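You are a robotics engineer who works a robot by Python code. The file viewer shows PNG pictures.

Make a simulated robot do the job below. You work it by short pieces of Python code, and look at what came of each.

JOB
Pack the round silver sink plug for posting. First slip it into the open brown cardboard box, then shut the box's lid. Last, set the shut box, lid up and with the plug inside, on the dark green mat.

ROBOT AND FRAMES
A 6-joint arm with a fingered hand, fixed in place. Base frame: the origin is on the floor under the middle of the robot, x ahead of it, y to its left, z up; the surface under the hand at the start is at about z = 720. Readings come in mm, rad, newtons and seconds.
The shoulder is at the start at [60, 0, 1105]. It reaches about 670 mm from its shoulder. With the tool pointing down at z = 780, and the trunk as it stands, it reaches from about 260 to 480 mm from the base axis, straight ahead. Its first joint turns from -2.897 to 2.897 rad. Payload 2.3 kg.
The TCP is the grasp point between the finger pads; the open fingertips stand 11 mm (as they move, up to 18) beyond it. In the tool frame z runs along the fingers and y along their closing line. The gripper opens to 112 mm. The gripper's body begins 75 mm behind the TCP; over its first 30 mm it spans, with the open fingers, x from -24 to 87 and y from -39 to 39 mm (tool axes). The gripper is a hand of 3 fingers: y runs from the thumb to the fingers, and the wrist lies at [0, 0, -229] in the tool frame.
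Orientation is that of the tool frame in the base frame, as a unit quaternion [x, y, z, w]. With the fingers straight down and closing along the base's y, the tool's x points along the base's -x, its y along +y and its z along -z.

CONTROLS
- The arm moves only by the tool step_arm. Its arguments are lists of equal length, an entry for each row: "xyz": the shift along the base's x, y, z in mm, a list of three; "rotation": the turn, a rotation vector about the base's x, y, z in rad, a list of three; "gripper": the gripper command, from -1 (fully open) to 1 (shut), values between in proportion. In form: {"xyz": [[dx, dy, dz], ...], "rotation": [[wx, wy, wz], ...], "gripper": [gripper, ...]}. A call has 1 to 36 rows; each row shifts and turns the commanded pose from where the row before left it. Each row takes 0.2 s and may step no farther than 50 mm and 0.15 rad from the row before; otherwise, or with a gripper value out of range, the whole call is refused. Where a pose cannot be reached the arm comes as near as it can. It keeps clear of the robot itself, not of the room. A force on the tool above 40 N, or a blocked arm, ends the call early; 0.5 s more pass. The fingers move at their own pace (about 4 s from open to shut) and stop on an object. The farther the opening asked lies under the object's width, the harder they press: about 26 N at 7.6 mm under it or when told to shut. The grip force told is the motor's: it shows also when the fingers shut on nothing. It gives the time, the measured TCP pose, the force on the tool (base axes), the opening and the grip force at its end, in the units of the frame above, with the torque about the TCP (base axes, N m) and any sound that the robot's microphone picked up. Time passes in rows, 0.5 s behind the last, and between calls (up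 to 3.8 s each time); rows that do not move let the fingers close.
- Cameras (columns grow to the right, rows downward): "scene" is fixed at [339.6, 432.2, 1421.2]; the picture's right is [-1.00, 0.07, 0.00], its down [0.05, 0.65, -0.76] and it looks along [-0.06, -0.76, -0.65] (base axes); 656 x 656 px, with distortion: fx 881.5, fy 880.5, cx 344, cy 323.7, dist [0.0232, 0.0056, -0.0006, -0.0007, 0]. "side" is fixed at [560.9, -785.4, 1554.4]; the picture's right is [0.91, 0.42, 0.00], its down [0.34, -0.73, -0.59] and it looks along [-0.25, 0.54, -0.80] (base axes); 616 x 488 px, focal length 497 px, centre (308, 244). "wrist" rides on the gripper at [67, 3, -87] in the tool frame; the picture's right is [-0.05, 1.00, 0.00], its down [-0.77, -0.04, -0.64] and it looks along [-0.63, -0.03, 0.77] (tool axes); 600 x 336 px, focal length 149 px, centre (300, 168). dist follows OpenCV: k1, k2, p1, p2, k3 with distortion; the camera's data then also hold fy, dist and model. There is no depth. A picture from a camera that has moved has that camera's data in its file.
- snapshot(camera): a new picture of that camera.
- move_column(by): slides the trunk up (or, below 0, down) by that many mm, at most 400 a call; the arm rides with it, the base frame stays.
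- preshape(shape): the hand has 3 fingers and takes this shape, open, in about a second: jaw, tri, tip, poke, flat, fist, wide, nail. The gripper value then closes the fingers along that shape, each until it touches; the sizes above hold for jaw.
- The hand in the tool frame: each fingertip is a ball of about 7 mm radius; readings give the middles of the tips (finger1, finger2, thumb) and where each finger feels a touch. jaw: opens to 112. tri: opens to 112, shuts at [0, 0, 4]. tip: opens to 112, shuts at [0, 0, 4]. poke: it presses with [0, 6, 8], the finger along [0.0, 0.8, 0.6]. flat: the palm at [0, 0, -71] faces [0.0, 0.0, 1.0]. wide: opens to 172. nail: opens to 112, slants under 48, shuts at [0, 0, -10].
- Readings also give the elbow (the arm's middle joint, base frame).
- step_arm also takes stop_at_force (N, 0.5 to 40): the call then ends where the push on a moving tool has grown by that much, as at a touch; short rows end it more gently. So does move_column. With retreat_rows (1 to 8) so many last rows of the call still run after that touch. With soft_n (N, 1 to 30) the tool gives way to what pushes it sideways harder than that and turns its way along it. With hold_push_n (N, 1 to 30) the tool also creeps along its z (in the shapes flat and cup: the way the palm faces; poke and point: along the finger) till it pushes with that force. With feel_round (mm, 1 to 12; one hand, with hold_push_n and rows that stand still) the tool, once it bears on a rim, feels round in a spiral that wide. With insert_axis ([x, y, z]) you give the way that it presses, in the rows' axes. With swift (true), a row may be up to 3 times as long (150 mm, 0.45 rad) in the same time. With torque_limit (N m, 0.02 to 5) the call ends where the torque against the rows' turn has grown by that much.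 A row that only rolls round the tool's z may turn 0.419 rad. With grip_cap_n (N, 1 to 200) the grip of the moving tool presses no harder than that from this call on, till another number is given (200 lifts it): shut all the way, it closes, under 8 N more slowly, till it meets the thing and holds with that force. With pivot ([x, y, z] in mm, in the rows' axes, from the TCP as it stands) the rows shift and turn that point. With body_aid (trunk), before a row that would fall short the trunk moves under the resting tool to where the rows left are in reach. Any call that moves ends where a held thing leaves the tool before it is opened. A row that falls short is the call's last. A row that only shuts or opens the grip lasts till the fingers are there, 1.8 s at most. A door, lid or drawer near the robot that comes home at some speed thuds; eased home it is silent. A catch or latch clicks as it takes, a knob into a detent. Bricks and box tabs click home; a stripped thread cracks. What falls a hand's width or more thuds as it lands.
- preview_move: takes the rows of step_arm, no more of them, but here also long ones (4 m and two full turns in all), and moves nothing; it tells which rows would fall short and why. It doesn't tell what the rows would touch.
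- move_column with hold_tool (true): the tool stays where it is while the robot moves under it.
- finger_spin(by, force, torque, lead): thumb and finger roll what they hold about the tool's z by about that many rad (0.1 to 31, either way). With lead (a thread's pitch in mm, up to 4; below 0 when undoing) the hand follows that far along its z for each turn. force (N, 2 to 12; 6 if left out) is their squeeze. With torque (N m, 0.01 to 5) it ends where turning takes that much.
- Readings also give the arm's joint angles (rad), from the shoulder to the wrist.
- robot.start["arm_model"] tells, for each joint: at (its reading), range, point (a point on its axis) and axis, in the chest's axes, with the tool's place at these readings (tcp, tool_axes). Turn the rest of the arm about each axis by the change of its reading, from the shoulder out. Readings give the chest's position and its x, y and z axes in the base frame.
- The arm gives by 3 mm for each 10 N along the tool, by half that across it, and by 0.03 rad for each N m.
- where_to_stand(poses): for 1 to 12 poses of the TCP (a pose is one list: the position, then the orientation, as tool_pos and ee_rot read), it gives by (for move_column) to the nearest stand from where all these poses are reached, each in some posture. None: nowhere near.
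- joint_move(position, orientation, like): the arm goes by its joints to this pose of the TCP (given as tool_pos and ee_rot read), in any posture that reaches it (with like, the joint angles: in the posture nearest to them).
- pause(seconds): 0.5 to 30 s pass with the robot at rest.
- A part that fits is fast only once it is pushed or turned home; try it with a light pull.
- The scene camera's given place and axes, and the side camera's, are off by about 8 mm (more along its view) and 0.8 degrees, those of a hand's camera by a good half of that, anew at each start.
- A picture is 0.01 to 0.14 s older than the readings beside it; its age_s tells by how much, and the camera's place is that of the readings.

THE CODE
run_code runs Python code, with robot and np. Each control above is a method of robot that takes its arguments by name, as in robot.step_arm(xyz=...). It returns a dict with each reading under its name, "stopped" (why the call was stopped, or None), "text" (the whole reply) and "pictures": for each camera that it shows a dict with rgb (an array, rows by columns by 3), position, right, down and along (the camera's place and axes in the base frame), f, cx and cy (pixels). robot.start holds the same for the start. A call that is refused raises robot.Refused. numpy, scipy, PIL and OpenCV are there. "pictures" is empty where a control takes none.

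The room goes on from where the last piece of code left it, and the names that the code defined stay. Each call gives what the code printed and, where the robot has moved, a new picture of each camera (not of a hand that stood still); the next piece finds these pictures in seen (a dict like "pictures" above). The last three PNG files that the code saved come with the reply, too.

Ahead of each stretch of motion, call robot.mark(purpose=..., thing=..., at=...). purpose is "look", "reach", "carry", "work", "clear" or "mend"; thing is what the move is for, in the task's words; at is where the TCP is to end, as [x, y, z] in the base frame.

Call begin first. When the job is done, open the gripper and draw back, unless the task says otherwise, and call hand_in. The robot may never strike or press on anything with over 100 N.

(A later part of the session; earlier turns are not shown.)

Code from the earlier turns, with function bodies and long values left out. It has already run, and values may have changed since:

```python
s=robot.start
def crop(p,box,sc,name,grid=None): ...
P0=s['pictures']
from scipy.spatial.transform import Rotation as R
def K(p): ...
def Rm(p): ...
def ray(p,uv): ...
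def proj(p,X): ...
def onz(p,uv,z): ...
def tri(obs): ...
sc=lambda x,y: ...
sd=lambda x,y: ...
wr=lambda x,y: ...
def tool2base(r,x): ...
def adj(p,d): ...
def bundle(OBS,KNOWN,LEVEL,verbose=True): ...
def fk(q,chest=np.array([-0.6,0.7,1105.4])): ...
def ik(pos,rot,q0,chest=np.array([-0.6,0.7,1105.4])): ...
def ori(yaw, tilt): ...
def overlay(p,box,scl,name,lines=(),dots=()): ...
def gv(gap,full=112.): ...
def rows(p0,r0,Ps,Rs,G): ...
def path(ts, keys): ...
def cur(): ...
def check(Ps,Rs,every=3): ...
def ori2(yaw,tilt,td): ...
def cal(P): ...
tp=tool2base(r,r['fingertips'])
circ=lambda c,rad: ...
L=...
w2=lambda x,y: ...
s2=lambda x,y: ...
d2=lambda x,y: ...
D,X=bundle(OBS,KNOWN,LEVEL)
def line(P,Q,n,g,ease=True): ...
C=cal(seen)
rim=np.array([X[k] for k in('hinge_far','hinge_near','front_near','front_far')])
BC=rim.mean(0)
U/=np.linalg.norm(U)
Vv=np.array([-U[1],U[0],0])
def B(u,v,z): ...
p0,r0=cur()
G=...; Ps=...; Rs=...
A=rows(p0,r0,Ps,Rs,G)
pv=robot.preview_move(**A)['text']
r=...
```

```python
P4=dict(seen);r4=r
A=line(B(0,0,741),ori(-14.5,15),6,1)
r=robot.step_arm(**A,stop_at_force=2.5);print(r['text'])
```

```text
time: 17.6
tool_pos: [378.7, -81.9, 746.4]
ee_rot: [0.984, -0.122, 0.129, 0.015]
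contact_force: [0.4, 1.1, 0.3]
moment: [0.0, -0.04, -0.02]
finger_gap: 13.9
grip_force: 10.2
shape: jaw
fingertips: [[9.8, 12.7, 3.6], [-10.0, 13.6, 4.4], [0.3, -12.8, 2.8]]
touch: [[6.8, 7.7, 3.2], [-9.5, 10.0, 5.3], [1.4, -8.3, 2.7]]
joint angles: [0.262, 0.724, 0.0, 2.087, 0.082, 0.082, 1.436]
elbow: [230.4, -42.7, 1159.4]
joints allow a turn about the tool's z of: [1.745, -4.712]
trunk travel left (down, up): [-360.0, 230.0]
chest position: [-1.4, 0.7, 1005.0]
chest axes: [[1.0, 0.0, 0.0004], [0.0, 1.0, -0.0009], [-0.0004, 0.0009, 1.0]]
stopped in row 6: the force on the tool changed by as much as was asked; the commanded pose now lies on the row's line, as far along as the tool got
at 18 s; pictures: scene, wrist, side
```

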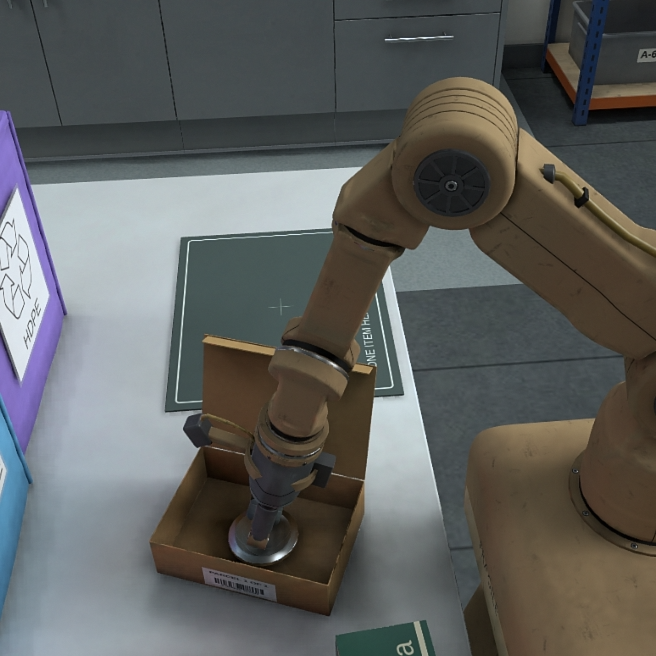

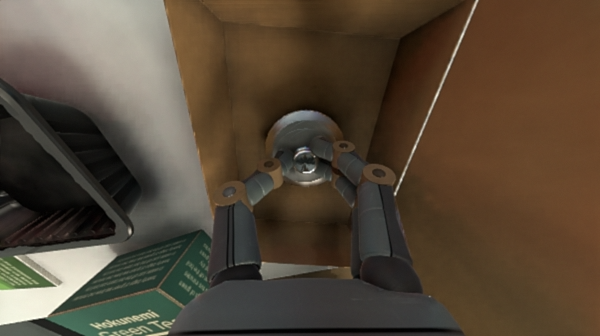

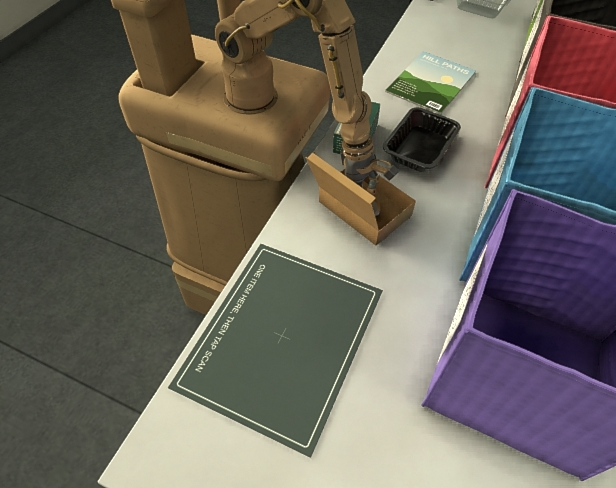

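```python
p0,r0=cur(); g=gv(48)
robot.mark(purpose="clear",thing="round silver sink plug",at=B(0,0,790).tolist())
Ps,Rs,G=path([0,2,5,7,10,12,15],[[*p0,-14.3,15,g],[*B(0,0,785),-15.5,12,g],[*B(0,-6,872),-18.5,5,g],[*B(0,-26,910),-20,1.5,g],[*B(0,-70,912),-20.7,0,g],[*B(0,-85,895),-20.7,0,g],[*B(0,-82,866),-20.7,0,g]])
Ps=[p0]+list(Ps);Rs=[r0]+Rs
A=rows(p0,r0,Ps,Rs,g);check(Ps,Rs)
pv=robot.preview_move(**A)['text'];print(pv)
if pv.startswith('every row'):
    robot.mark(purpose="clear",thing="round silver sink plug",at=p0.tolist())
    r=robot.step_arm(**{k:v[:1] for k,v in A.items()});print(r['finger_gap'],r.get('touch'))
    if r['finger_gap']>30:
        robot.mark(purpose="reach",thing="box's lid",at=Ps[-1].tolist())
        r=robot.step_arm(**{k:v[1:] for k,v in A.items()});print(r['text'])
```

```text
0 [378.7 -81.9 746.4] [0.25, 0.72, 0.0, 2.09, 0.03, 0.08, 1.49] 0.0
3 [376.8 -82.9 812.7] [0.25, 0.51, 0.0, 1.99, -0.15, 0.54, 1.48] 0.0
6 [372.5 -95.1 896.3] [0.29, 0.4, -0.0, 1.69, -0.32, 1.17, 1.3] 0.0
9 [ 357.3 -135.3  911.8] [0.43, 0.43, -0.0, 1.57, -0.38, 1.34, 1.12] 0.0
12 [ 347.3 -161.6  895. ] [0.51, 0.46, -0.0, 1.59, -0.36, 1.28, 1.06] 0.0
15 [ 348.4 -158.8  866. ] [0.5, 0.51, -0.0, 1.66, -0.31, 1.14, 1.12] 0.0
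every row is in reach
fingertips at the last pose, as now bent (base frame): [[353.0, -174.0, 861.0], [334.0, -168.0, 861.0], [352.0, -147.0, 862.0]]
48.4 [None, [-11.8, 33.9, 11.9], None]
time: 22.9
tool_pos: [347.8, -160.1, 864.9]
ee_rot: [0.984, -0.179, 0.0, 0.003]
contact_force: [-0.6, 0.9, 0.9]
moment: [-0.01, -0.01, 0.01]
finger_gap: 47.5
grip_force: 0.0
shape: jaw
fingertips: [[10.0, 30.2, 5.0], [-9.5, 30.9, 3.9], [-0.4, -32.5, 4.2]]
joint angles: [0.508, 0.51, 0.0, 1.67, -0.311, 1.122, 1.122]
elbow: [180.2, -69.1, 1190.1]
joints allow a turn about the tool's z of: [1.745, -4.014]
trunk travel left (down, up): [-360.0, 230.0]
chest position: [-1.4, 0.4, 1005.1]
chest axes: [[1.0, 0.0, 0.0004], [0.0, 1.0, -0.0006], [-0.0004, 0.0006, 1.0]]
at 23 s; pictures: scene, wrist, side
```

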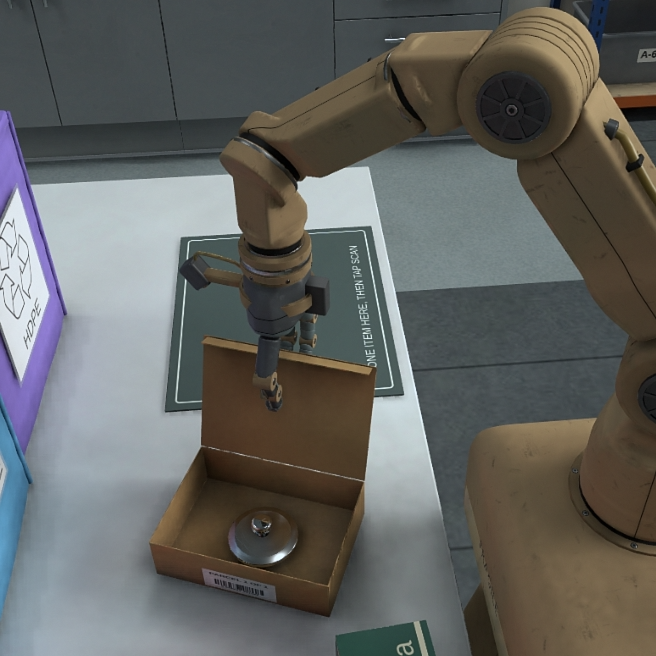

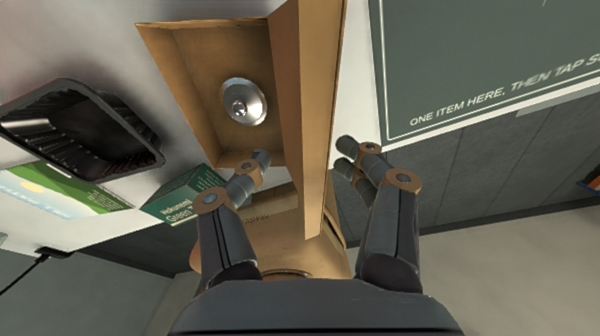

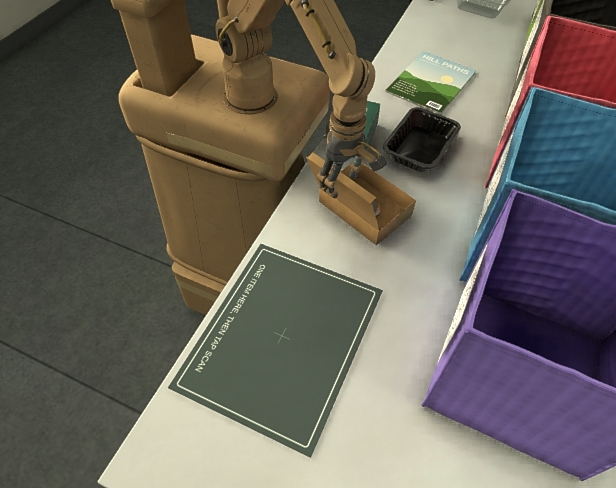

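```python
P5=dict(seen);r5=r
HV,HZ=-59.0,767.0
def arc(thd,rho=106):
    t=np.radians(thd)
    return B(0,HV+rho*np.cos(t)-8*np.sin(t)+30.7,HZ+rho*np.sin(t)+8*np.cos(t)+4.4)
p0,r0=cur();Q=ori(-20.7,0)
Ps=[arc(t) for t in (109,105,100,94,88,82)]
A=rows(p0,r0,Ps,[Q]*len(Ps),g)
robot.mark(purpose="work",thing="box's lid",at=arc(0).tolist())
r=robot.step_arm(**A);print(r['text'])
```

```text
time: 24.6
tool_pos: [370.0, -102.0, 878.2]
ee_rot: [0.984, -0.18, -0.001, -0.002]
contact_force: [0.1, 0.1, -1.0]
moment: [-0.01, 0.01, 0.04]
finger_gap: 47.5
grip_force: 0.0
shape: jaw
fingertips: [[10.0, 30.2, 5.0], [-9.5, 30.9, 3.9], [-0.4, -32.5, 4.2]]
joint angles: [0.319, 0.48, 0.0, 1.655, -0.321, 1.182, 1.288]
elbow: [183.5, -42.0, 1192.9]
joints allow a turn about the tool's z of: [1.571, -4.189]
trunk travel left (down, up): [-360.0, 230.0]
chest position: [-1.4, 0.6, 1005.1]
chest axes: [[1.0, 0.0, 0.0004], [0.0, 1.0, -0.0008], [-0.0004, 0.0008, 1.0]]
at 25 s; pictures: scene, wrist, side
```

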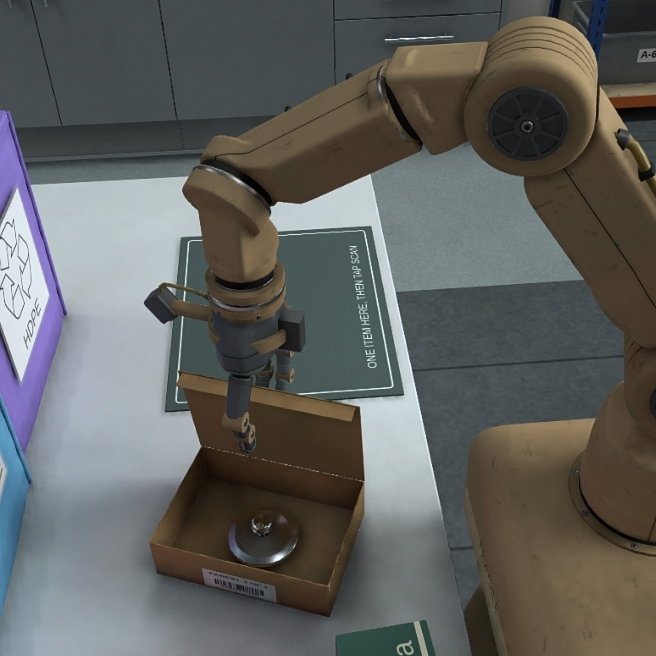

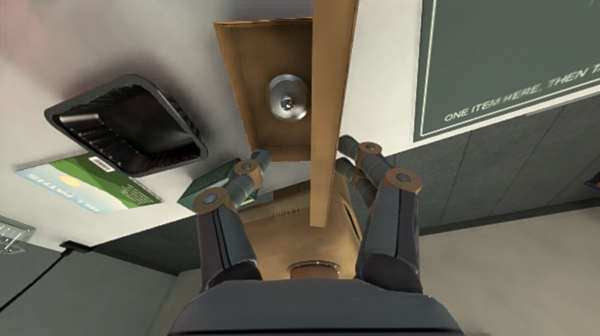

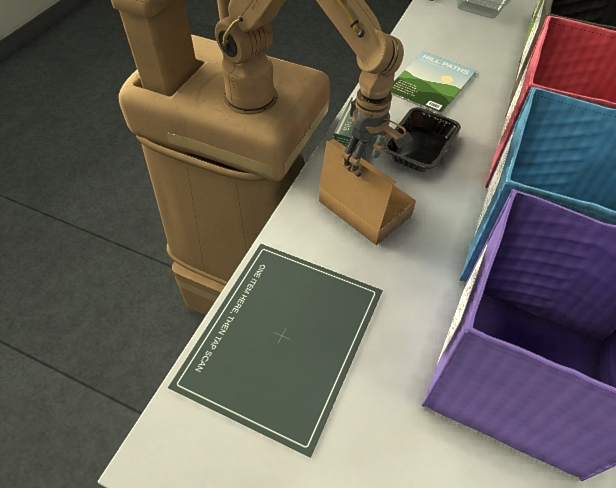

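```python
P6=dict(seen);r6=r
p0,r0=cur()
Ps=[arc(t) for t in (77,70,62,54,46,38,30,23,17,13)]
r=robot.step_arm(**rows(p0,r0,Ps,[Q]*len(Ps),g));print(r['text'])
def snap():
    return {c:robot.snapshot(camera=c)['pictures'][c] for c in('scene','side','wrist')}
```

```text
time: 26.9
tool_pos: [403.6, -12.3, 801.9]
ee_rot: [0.984, -0.181, 0.0, -0.001]
contact_force: [-0.4, 0.3, -0.5]
moment: [0.0, -0.02, -0.01]
finger_gap: 48.0
grip_force: 0.2
shape: jaw
fingertips: [[10.0, 30.2, 5.0], [-9.5, 30.9, 3.9], [-0.4, -32.5, 4.2]]
joint angles: [0.04, 0.712, 0.0, 1.642, -0.239, 0.92, 1.646]
elbow: [233.3, -6.0, 1158.3]
joints allow a turn about the tool's z of: [1.222, -4.538]
trunk travel left (down, up): [-360.0, 230.0]
chest position: [-0.6, 1.2, 1004.9]
chest axes: [[1.0, 0.0, 0.0001], [0.0, 1.0, -0.0011], [-0.0001, 0.0011, 1.0]]
at 27 s; pictures: scene, wrist, side
```

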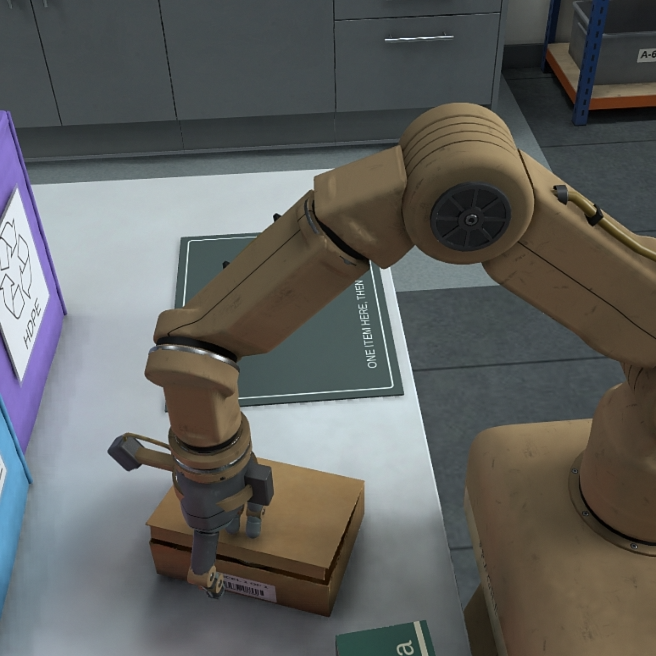

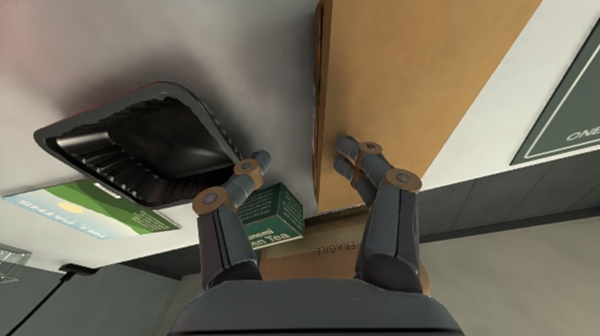

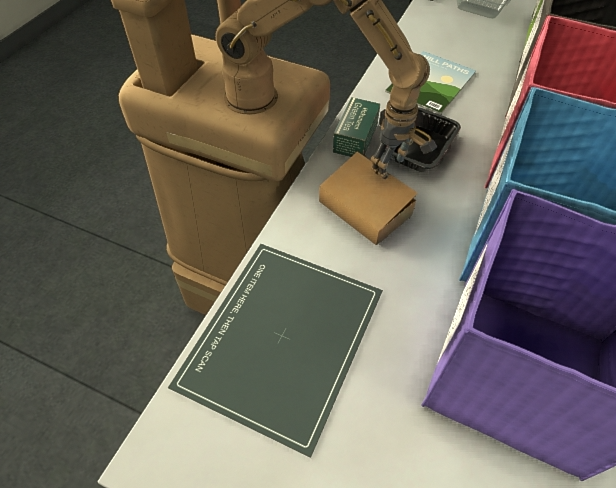

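```python
P7=dict(seen);r7=r;C=cal(seen)
tp=tool2base(r,r['fingertips'])
def toB(P): P=np.atleast_2d(P);return np.c_[(P-BC)@U,(P-BC)@Vv,P[:,2]]
print(toB(tp))
crop(C['scene'],(130,440,380,630),5,'a.png')
crop(C['wrist'],(250,0,400,230),5,'b.png')
crop(C['side'],(305,135,430,255),8,'c.png')
```

```text
[[  9.7  44.3 796.8]
 [ -9.8  43.7 797.9]
 [ -0.6 107.1 797.8]]
at 27 s; pictures: a.png, b.png, c.png
```

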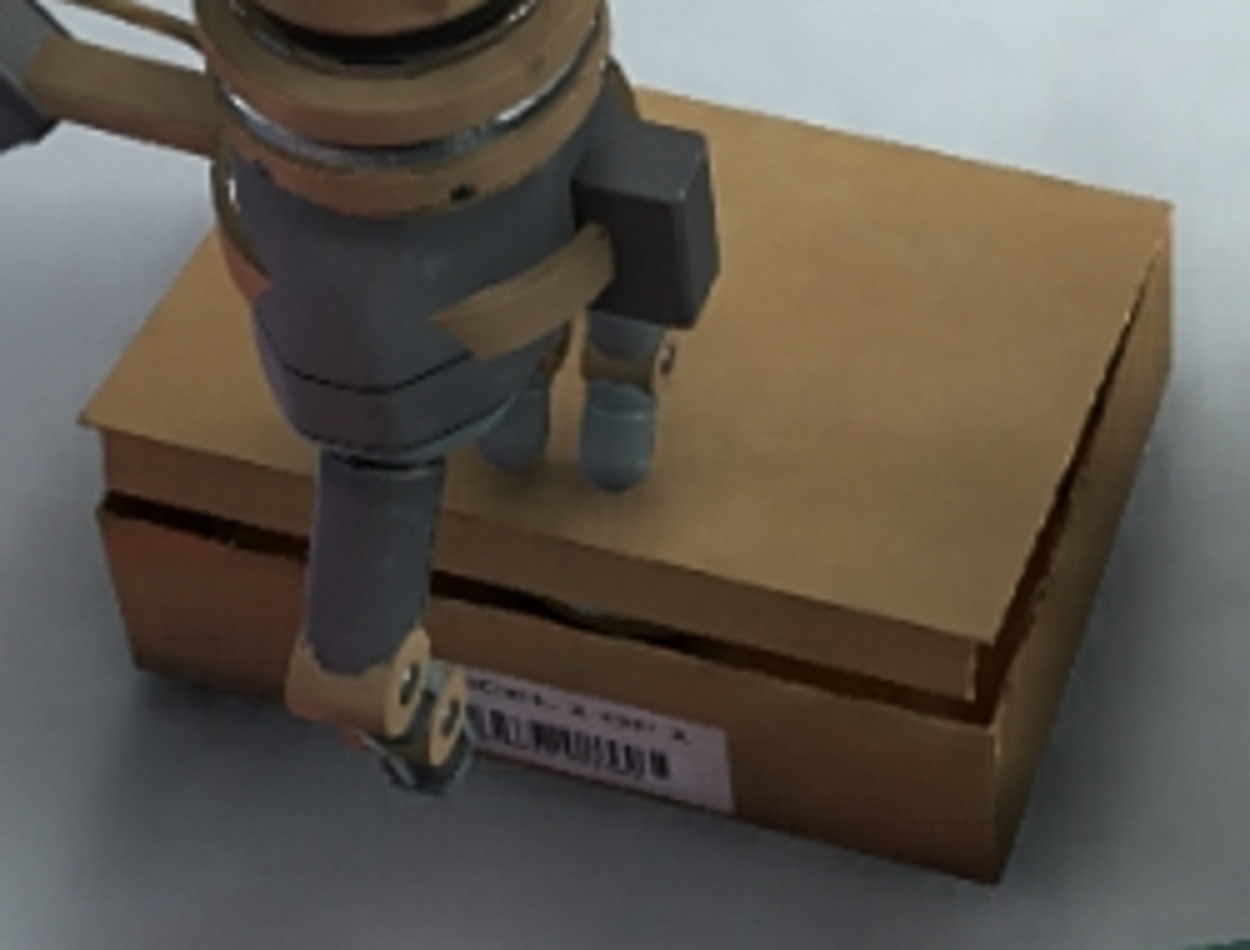

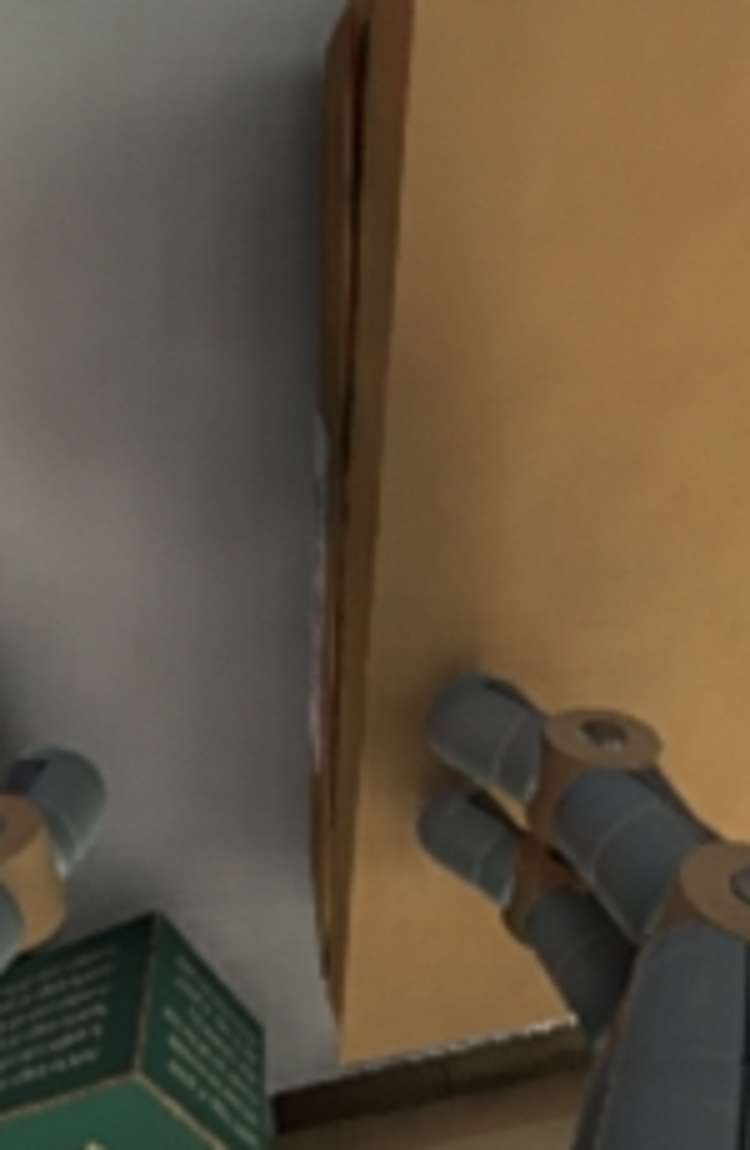

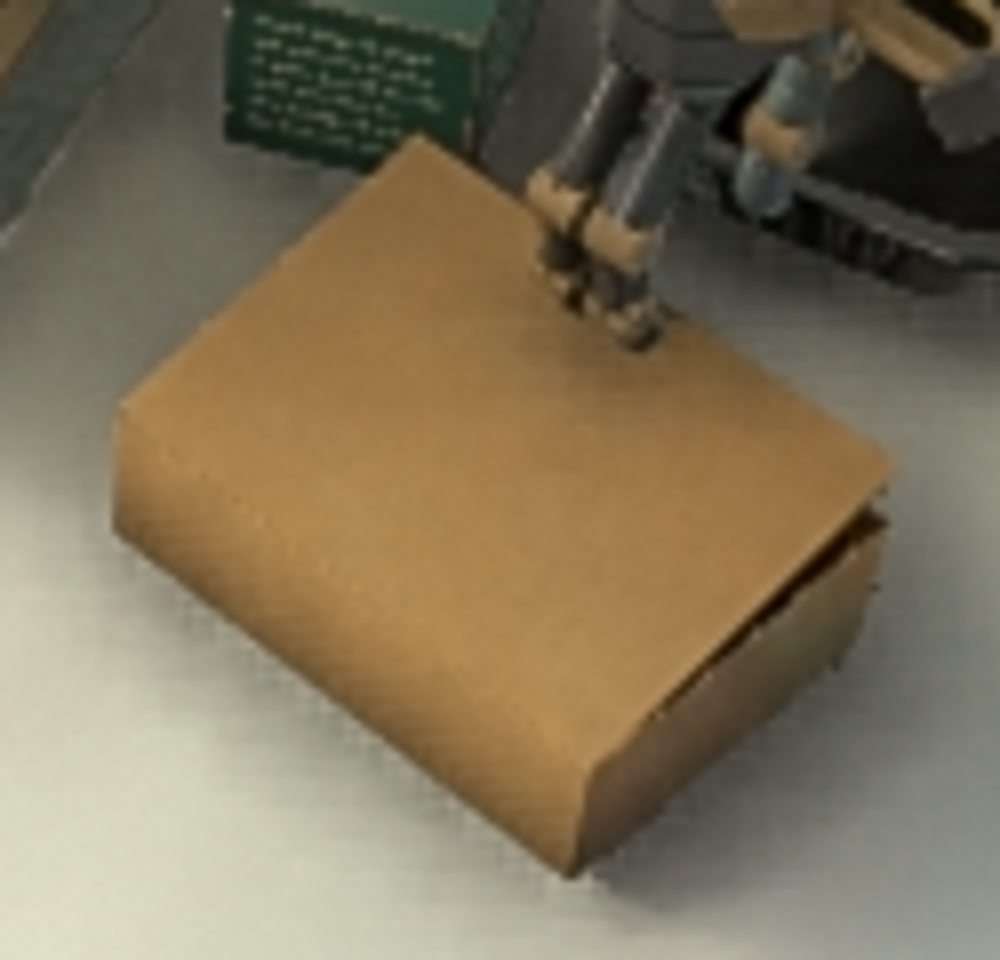

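```python
p0,r0=cur()
Ps=[arc(t) for t in (10.5,8,6,4,2.5,1)]+[arc(0)+[0,0,-d] for d in (0.5,2,3.5,5)]
robot.mark(purpose="work",thing="box's lid",at=arc(0).tolist())
r=robot.step_arm(**rows(p0,r0,Ps,[Q]*len(Ps),g),stop_at_force=8);print(r['text'])
print(toB(tool2base(r,r['fingertips'])))
C=cal(snap())
crop(C['scene'],(130,440,380,630),5,'a.png')
crop(C['wrist'],(250,0,400,230),4,'b.png')
```

```text
time: 29.2
tool_pos: [404.6, -9.1, 782.3]
ee_rot: [0.984, -0.18, 0.0, 0.001]
contact_force: [-0.1, 0.2, 1.7]
moment: [-0.03, 0.0, -0.05]
finger_gap: 47.8
grip_force: 0.0
shape: jaw
fingertips: [[10.1, 30.7, 4.5], [-9.5, 30.9, 3.9], [-0.4, -32.5, 4.2]]
touch: [-, [-10.4, 31.1, 11.8], -]
joint angles: [0.033, 0.777, 0.0, 1.63, -0.225, 0.853, 1.677]
elbow: [242.5, -4.3, 1146.7]
joints allow a turn about the tool's z of: [1.222, -4.712]
trunk travel left (down, up): [-361.0, 229.0]
chest position: [-0.9, 1.2, 1004.9]
chest axes: [[1.0, 0.0, 0.0004], [0.0, 1.0, -0.0011], [-0.0004, 0.0011, 1.0]]
heard: click
stopped in row 9: the force on the tool changed by as much as was asked; the commanded pose now lies on the row's line, as far along as the tool got
[[  9.7  47.2 777.9]
 [ -9.9  47.  778.5]
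 [ -0.8 110.4 778. ]]
at 29 s; pictures: scene, wrist, side, a.png, b.png
```

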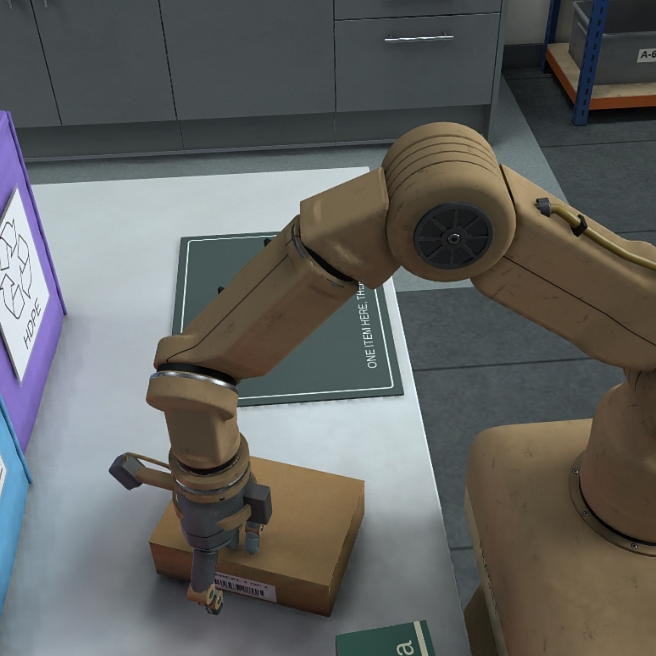

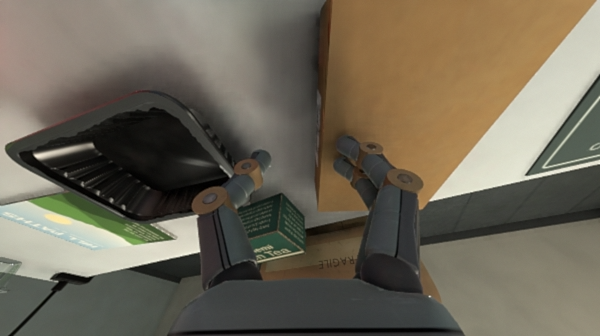

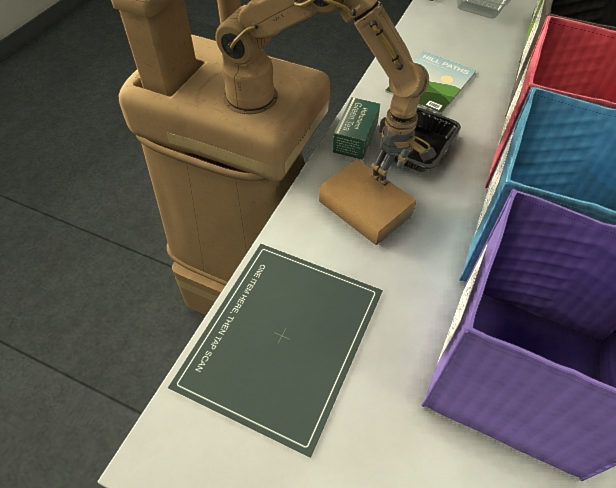

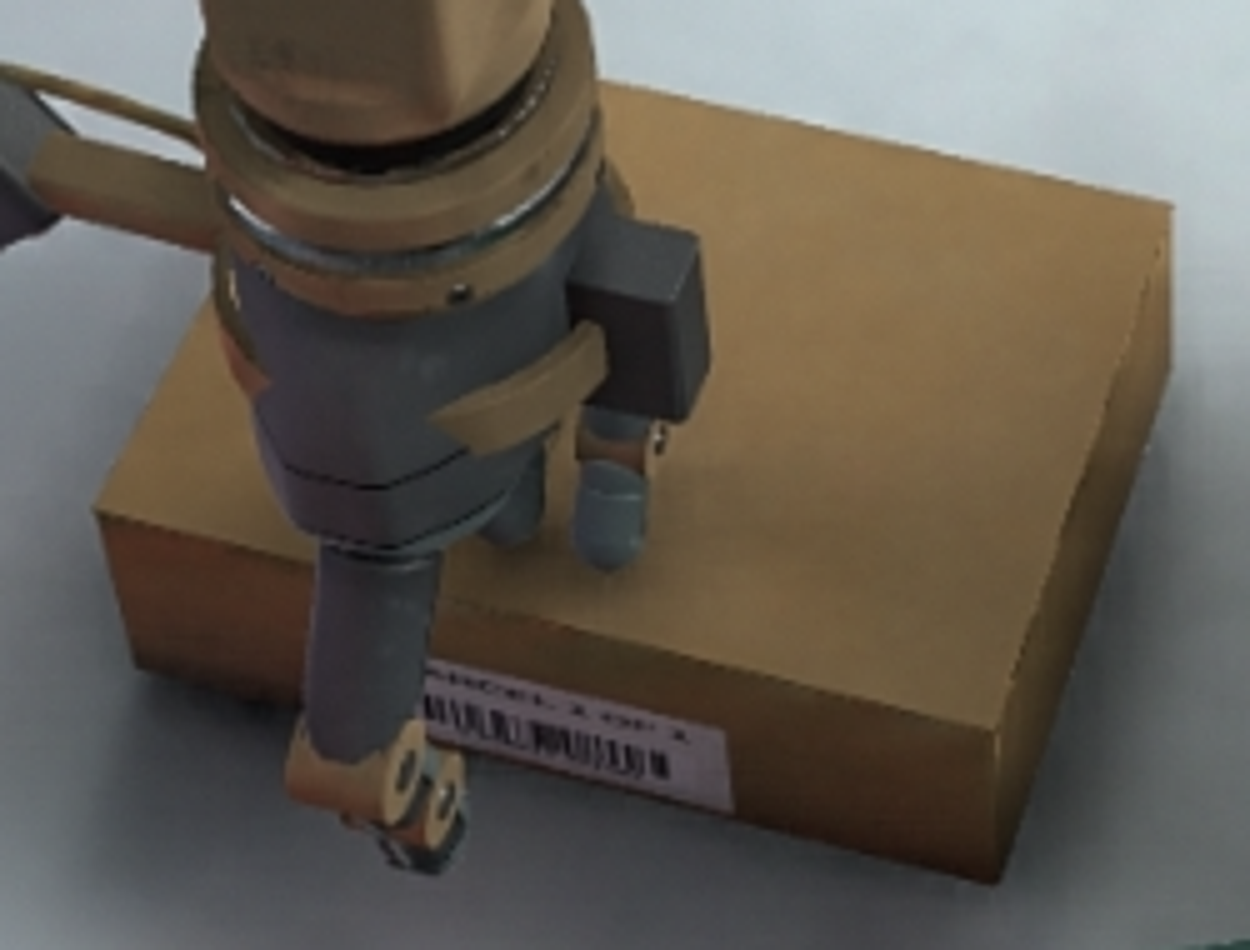

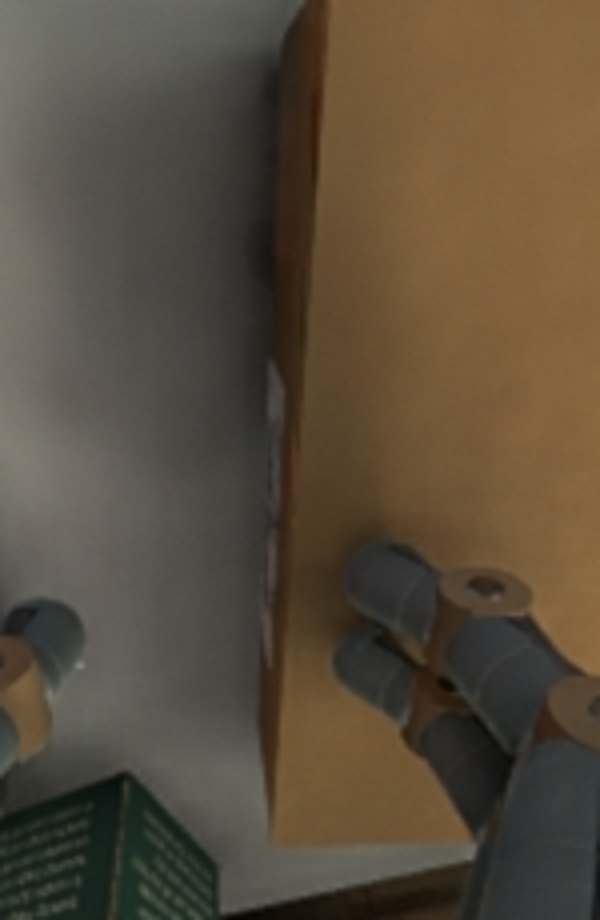

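```python
P8=dict(seen);r8=r
Wc=adj(P0['wrist'],D['wrist']);R0=R.from_quat(s['ee_rot'])
for n,uv,x in [('f dist',(402.7,149.3),18),('f mid',(412.3,182),19),('t dist',(211.5,168.5),9),('t mid',(210,200),10)]:
    o,v=ray(Wc,uv);o=R0.inv().apply(o-s['tool_pos']);v=R0.inv().apply(v);print(n,o+v*(x-o[0])/v[0])
S=C['scene']
for uv in [(130+93/5,440+510/5),(130+996/5,440+729/5),(130+1173/5,440+205/5)]: print(toB(onz(S,uv,768)))
C5=cal(P5)
print('knob in box',toB(onz(C5['scene'],(261.5,524.5),741.5)),toB(onz(C5['wrist'],(239,107),741.5)))
for t in (14,16):
  for pos,yaw in [((350,-434,752),-56),((348,-420,752),-56),((345,-410,752),-56),((345,-410,752),-62),((340,-400,752),-62)]:
    qq,e=ik(np.array(pos),ori(yaw,t),np.array([.9,1.2,0,.8,-.2,.8,1.3]),np.array(r['chest position'])); print(t,pos,yaw,qq.round(2).tolist(),round(e,1))
```

```text
f dist [ 18.   56.7 -16.7]
f mid [ 19.   46.8 -42.6]
t dist [  9.  -54.5 -16.7]
t mid [ 10.  -43.2 -41.7]
[[ 84.7  61.  768. ]]
[[-85.1  60.8 768. ]]
[[-85.1 -58.1 768. ]]
knob in box [[  1.6  -2.  741.5]] [[  2.1   2.1 741.5]]
14 (350, -434, 752) -56 [0.98, 1.52, 0.0, 0.27, -0.34, 1.23, 1.22] 16.5
14 (348, -420, 752) -56 [0.97, 1.51, 0.0, 0.27, -0.36, 1.28, 1.22] 7.9
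14 (345, -410, 752) -56 [0.96, 1.51, 0.0, 0.27, -0.37, 1.31, 1.22] 1.1
14 (345, -410, 752) -62 [0.95, 1.51, 0.0, 0.27, -0.4, 1.31, 1.35] 1.4
14 (340, -400, 752) -62 [0.95, 1.32, -0.0, 0.67, -0.33, 1.06, 1.44] 0.0
16 (350, -434, 752) -56 [0.98, 1.52, -0.0, 0.27, -0.33, 1.21, 1.23] 11.4
16 (348, -420, 752) -56 [0.97, 1.52, -0.0, 0.27, -0.35, 1.25, 1.23] 2.7
16 (345, -410, 752) -56 [0.96, 1.36, -0.0, 0.6, -0.29, 1.06, 1.3] 0.0
16 (345, -410, 752) -62 [0.95, 1.37, -0.0, 0.58, -0.33, 1.07, 1.44] 0.0
16 (340, -400, 752) -62 [0.94, 1.26, -0.0, 0.82, -0.3, 0.92, 1.5] 0.0
at 29 s; pictures: none, as the robot has not moved
```

```python
p0,r0=cur()
Ps,Rs,G=path([0,2,5,7],[[*p0,-20.7,0,g],[*B(0,66,800),-20.7,3,-0.4],[*B(-1,16,803),-20.7,11,-1],[*B(-1,1.2,795),-20.7,14,-1]])
A=rows(p0,r0,Ps,Rs,G);check(list(Ps)+[B(0,1.2,770),B(0,1.2,750),B(0,1.2,740)],Rs+[Rs[-1]]*3,1)
pv=robot.preview_move(**A)['text'];print(pv)
if pv.startswith('every row'):
    robot.mark(purpose="reach",thing="shut box",at=B(0,1.2,750).tolist())
    r=robot.step_arm(**A);print(r['text'])
    if not r['stopped']:
        r=robot.preshape(shape='wide');print(r['text'])
```

```text
0 [403.3 -13.2 793.7] [0.04, 0.72, -0.0, 1.67, -0.23, 0.84, 1.68] 0.0
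1 [400.8 -20.4 800. ] [0.05, 0.67, 0.0, 1.73, -0.23, 0.8, 1.69] 0.0
2 [395.5 -33.9 801.6] [0.08, 0.63, 0.0, 1.82, -0.23, 0.7, 1.7] 0.0
3 [387.9 -52.4 802.6] [0.14, 0.57, 0.0, 1.93, -0.22, 0.57, 1.71] 0.0
4 [382.1 -66.8 803. ] [0.18, 0.54, 0.0, 2.01, -0.21, 0.47, 1.71] 0.0
5 [378.9 -75.2 800.5] [0.21, 0.53, 0.0, 2.06, -0.2, 0.39, 1.72] 0.0
6 [376.9 -80.6 795. ] [0.23, 0.54, 0.0, 2.09, -0.2, 0.31, 1.74] 0.0
7 [377.8 -81.  770. ] [0.23, 0.63, 0.0, 2.09, -0.23, 0.21, 1.82] 0.0
8 [377.8 -81.  750. ] [0.23, 0.71, 0.0, 2.08, -0.31, 0.14, 1.94] 0.0
9 [377.8 -81.  740. ] [0.23, 0.75, 0.0, 2.07, -0.4, 0.1, 2.04] 0.0
every row is in reach
fingertips at the last pose, as now bent (base frame): [[376.0, -115.0, 793.0], [357.0, -108.0, 788.0], [389.0, -52.0, 790.0]]
time: 30.9
tool_pos: [376.8, -81.2, 794.6]
ee_rot: [0.977, -0.177, 0.12, 0.02]
contact_force: [0.1, -0.3, 0.0]
moment: [0.03, -0.02, -0.01]
finger_gap: 112.1
grip_force: 0.0
shape: jaw
fingertips: [[9.7, 62.9, 3.9], [-10.4, 63.1, 4.9], [0.5, -64.1, 4.5]]
joint angles: [0.236, 0.543, 0.0, 2.089, -0.171, 0.311, 1.703]
elbow: [204.2, -35.5, 1183.5]
joints allow a turn about the tool's z of: [1.222, -4.712]
trunk travel left (down, up): [-361.0, 229.0]
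chest position: [-0.9, 1.0, 1004.9]
chest axes: [[1.0, 0.0, 0.0004], [0.0, 1.0, -0.0009], [-0.0004, 0.0009, 1.0]]
time: 31.8
tool_pos: [376.8, -81.1, 794.7]
ee_rot: [0.977, -0.177, 0.119, 0.019]
contact_force: [-0.3, 0.5, -0.3]
moment: [0.01, -0.01, -0.01]
finger_gap: 171.8
grip_force: 0.0
shape: wide
fingertips: [[10.6, 91.9, -15.6], [-9.9, 91.8, -16.0], [-0.5, -92.8, -19.4]]
joint angles: [0.236, 0.543, 0.0, 2.087, -0.176, 0.314, 1.707]
elbow: [204.2, -35.5, 1183.5]
trunk travel left (down, up): [-361.0, 229.0]
chest position: [-0.9, 1.0, 1004.9]
chest axes: [[1.0, 0.0, 0.0004], [0.0, 1.0, -0.0009], [-0.0004, 0.0009, 1.0]]
at 32 s; pictures: scene, wrist, side
```

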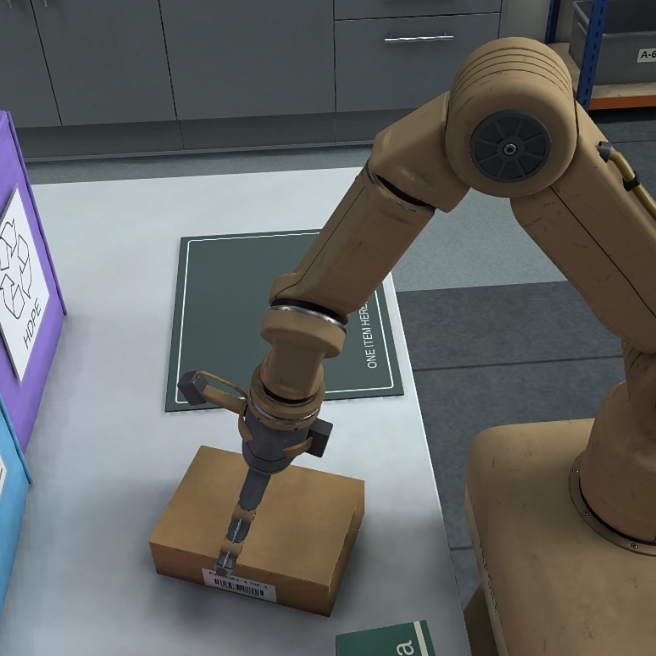

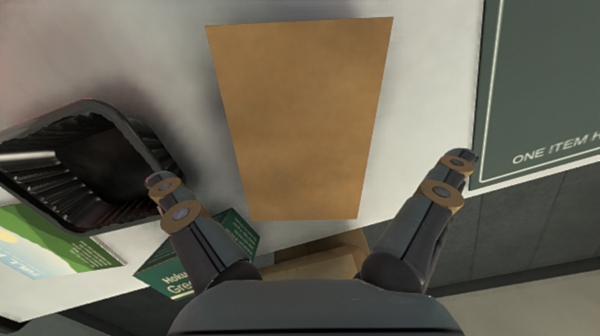

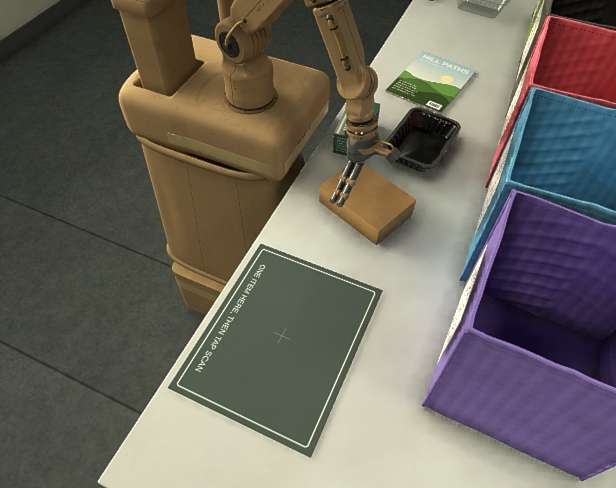

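```python
P9=dict(seen);r9=r;C=cal(seen)
cs=np.array([onz(C['wrist'],uv,769) for uv in [(204.7,25.5),(394,16.5),(357.5,218.5),(251,221)]]);print(toB(cs),toB(cs).mean(0))
A=line(B(0,1.2,765),ori(-20.7,14),4,gv(136,172))
r=robot.step_arm(**A);print(r['text'])
print(toB(tool2base(r,r['fingertips'])))
C=cal(snap())
crop(C['wrist'],(150,100,470,300),4,'a.png')
crop(C['side'],(305,125,430,255),7,'b.png')
```

```text
[[ 86.9  60.6 769. ]
 [ 85.6 -59.8 769. ]
 [-83.1 -58.5 769. ]
 [-83.3  62.5 769. ]] [  1.5   1.2 769. ]
time: 33.1
tool_pos: [378.4, -81.2, 765.3]
ee_rot: [0.976, -0.18, 0.123, 0.024]
contact_force: [0.2, -0.5, 0.1]
moment: [0.01, -0.02, -0.02]
finger_gap: 150.2
grip_force: 0.0
shape: wide
fingertips: [[9.7, 74.9, -3.0], [-10.2, 76.3, -2.4], [-0.1, -85.4, -11.0]]
joint angles: [0.227, 0.653, 0.0, 2.086, -0.279, 0.183, 1.888]
elbow: [219.5, -36.1, 1169.3]
joints allow a turn about the tool's z of: [1.222, -4.887]
trunk travel left (down, up): [-361.0, 229.0]
chest position: [-0.9, 1.0, 1004.9]
chest axes: [[1.0, 0.0, 0.0004], [0.0, 1.0, -0.0009], [-0.0004, 0.0009, 1.0]]
[[  9.  -73.7 770.8]
 [-10.1 -75.1 765.3]
 [ -2.   86.6 775.7]]
at 33 s; pictures: scene, wrist, side, a.png, b.png
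```

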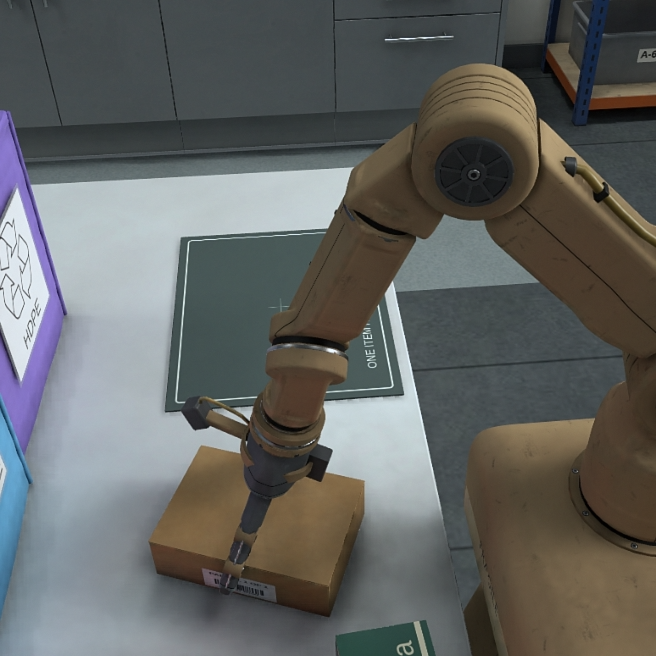

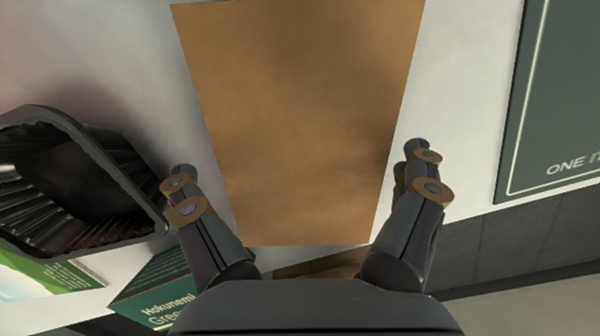

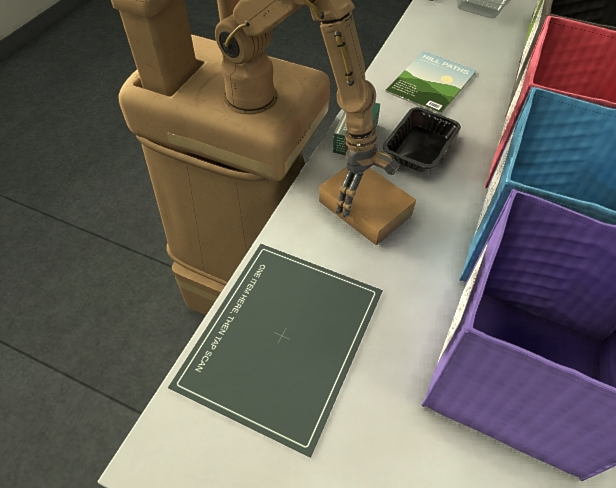

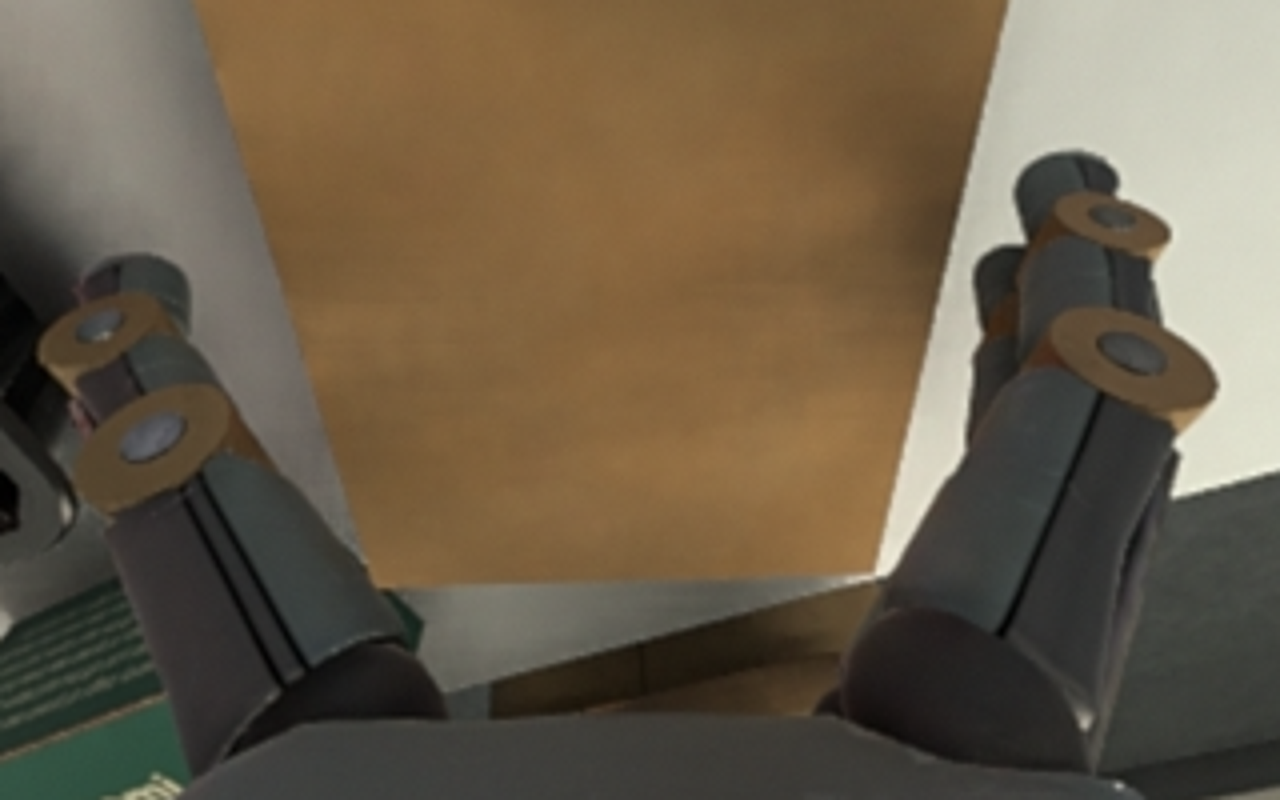

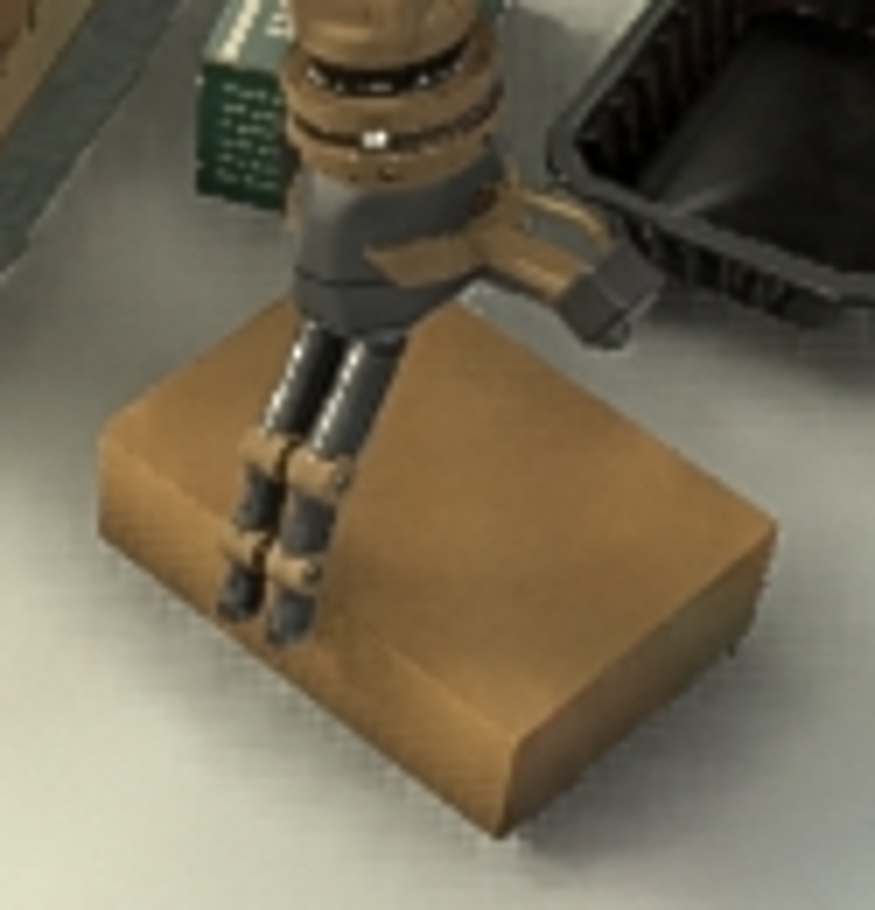

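```python
Wc=C['wrist'];R0=R.from_quat(r['ee_rot'])
w=lambda x,y:(150+x/4,100+y/4)
for n,uv,x in [('f tip',w(1066,188),10),('f dist',w(1112,216),18),('f mid',w(1132,352),19),('t tip',w(138,292),0),('t dist',w(99,325),9),('t mid',w(153,436),10)]:
    o,v=ray(Wc,uv);o=R0.inv().apply(o-r['tool_pos']);v=R0.inv().apply(v);print(n,o+v*(x-o[0])/v[0])
a=robot.snapshot(camera='wrist');print(a['text'])
```

```text
f tip [10.  73.9 -2.5]
f dist [ 18.   65.1 -21.6]
f mid [ 19.   50.8 -46. ]
t tip [  0.  -85.1  -8.6]
t dist [  9.  -75.1 -26.2]
t mid [ 10.  -54.9 -46.2]
taken
at 33 s; pictures: none, as the robot has not moved
```

```python
A=line(B(1,1.0,757.5),ori(-20.7,14),2,gv(136,172))
for k,v in (('xyz',[0,0,0]),('rotation',[0,0,0]),('gripper',1)): A[k]+= [v]*4
robot.mark(purpose="reach",thing="shut box",at=B(1,1,757.5).tolist())
r=robot.step_arm(**A,grip_cap_n=12);print(r['text'])
print(toB(tool2base(r,r['fingertips'])))
C=cal(snap())
crop(C['wrist'],(150,100,470,300),4,'a.png')
crop(C['scene'],(130,440,380,630),4,'b.png')
```

```text
time: 35.8
tool_pos: [378.6, -81.7, 757.1]
ee_rot: [0.976, -0.181, 0.118, 0.02]
contact_force: [0.4, -0.6, 4.0]
mean force: [-0.12, -0.51, 3.49]
moment: [0.03, -0.01, -0.02]
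finger_gap: 122.0
grip_force: 11.6
shape: wide
fingertips: [[9.8, 64.8, 3.2], [-10.0, 66.7, 1.6], [0.6, -68.3, 0.1]]
touch: [[10.1, 59.1, -10.5], [-10.1, 57.6, -15.0], [0.1, -60.6, -11.9]]
joint angles: [0.236, 0.682, 0.0, 2.07, -0.225, 0.176, 1.833]
elbow: [222.3, -37.4, 1162.8]
joints allow a turn about the tool's z of: [1.222, -4.887]
trunk travel left (down, up): [-361.0, 229.0]
chest position: [-2.0, 1.1, 1005.4]
chest axes: [[1.0, 0.0, 0.0007], [0.0, 1.0, -0.0009], [-0.0007, 0.0009, 1.0]]
[[ 10.9 -64.  756.1]
 [ -8.7 -65.8 752.9]
 [  1.9  69.1 757.4]]
at 36 s; pictures: scene, wrist, side, a.png, b.png
```

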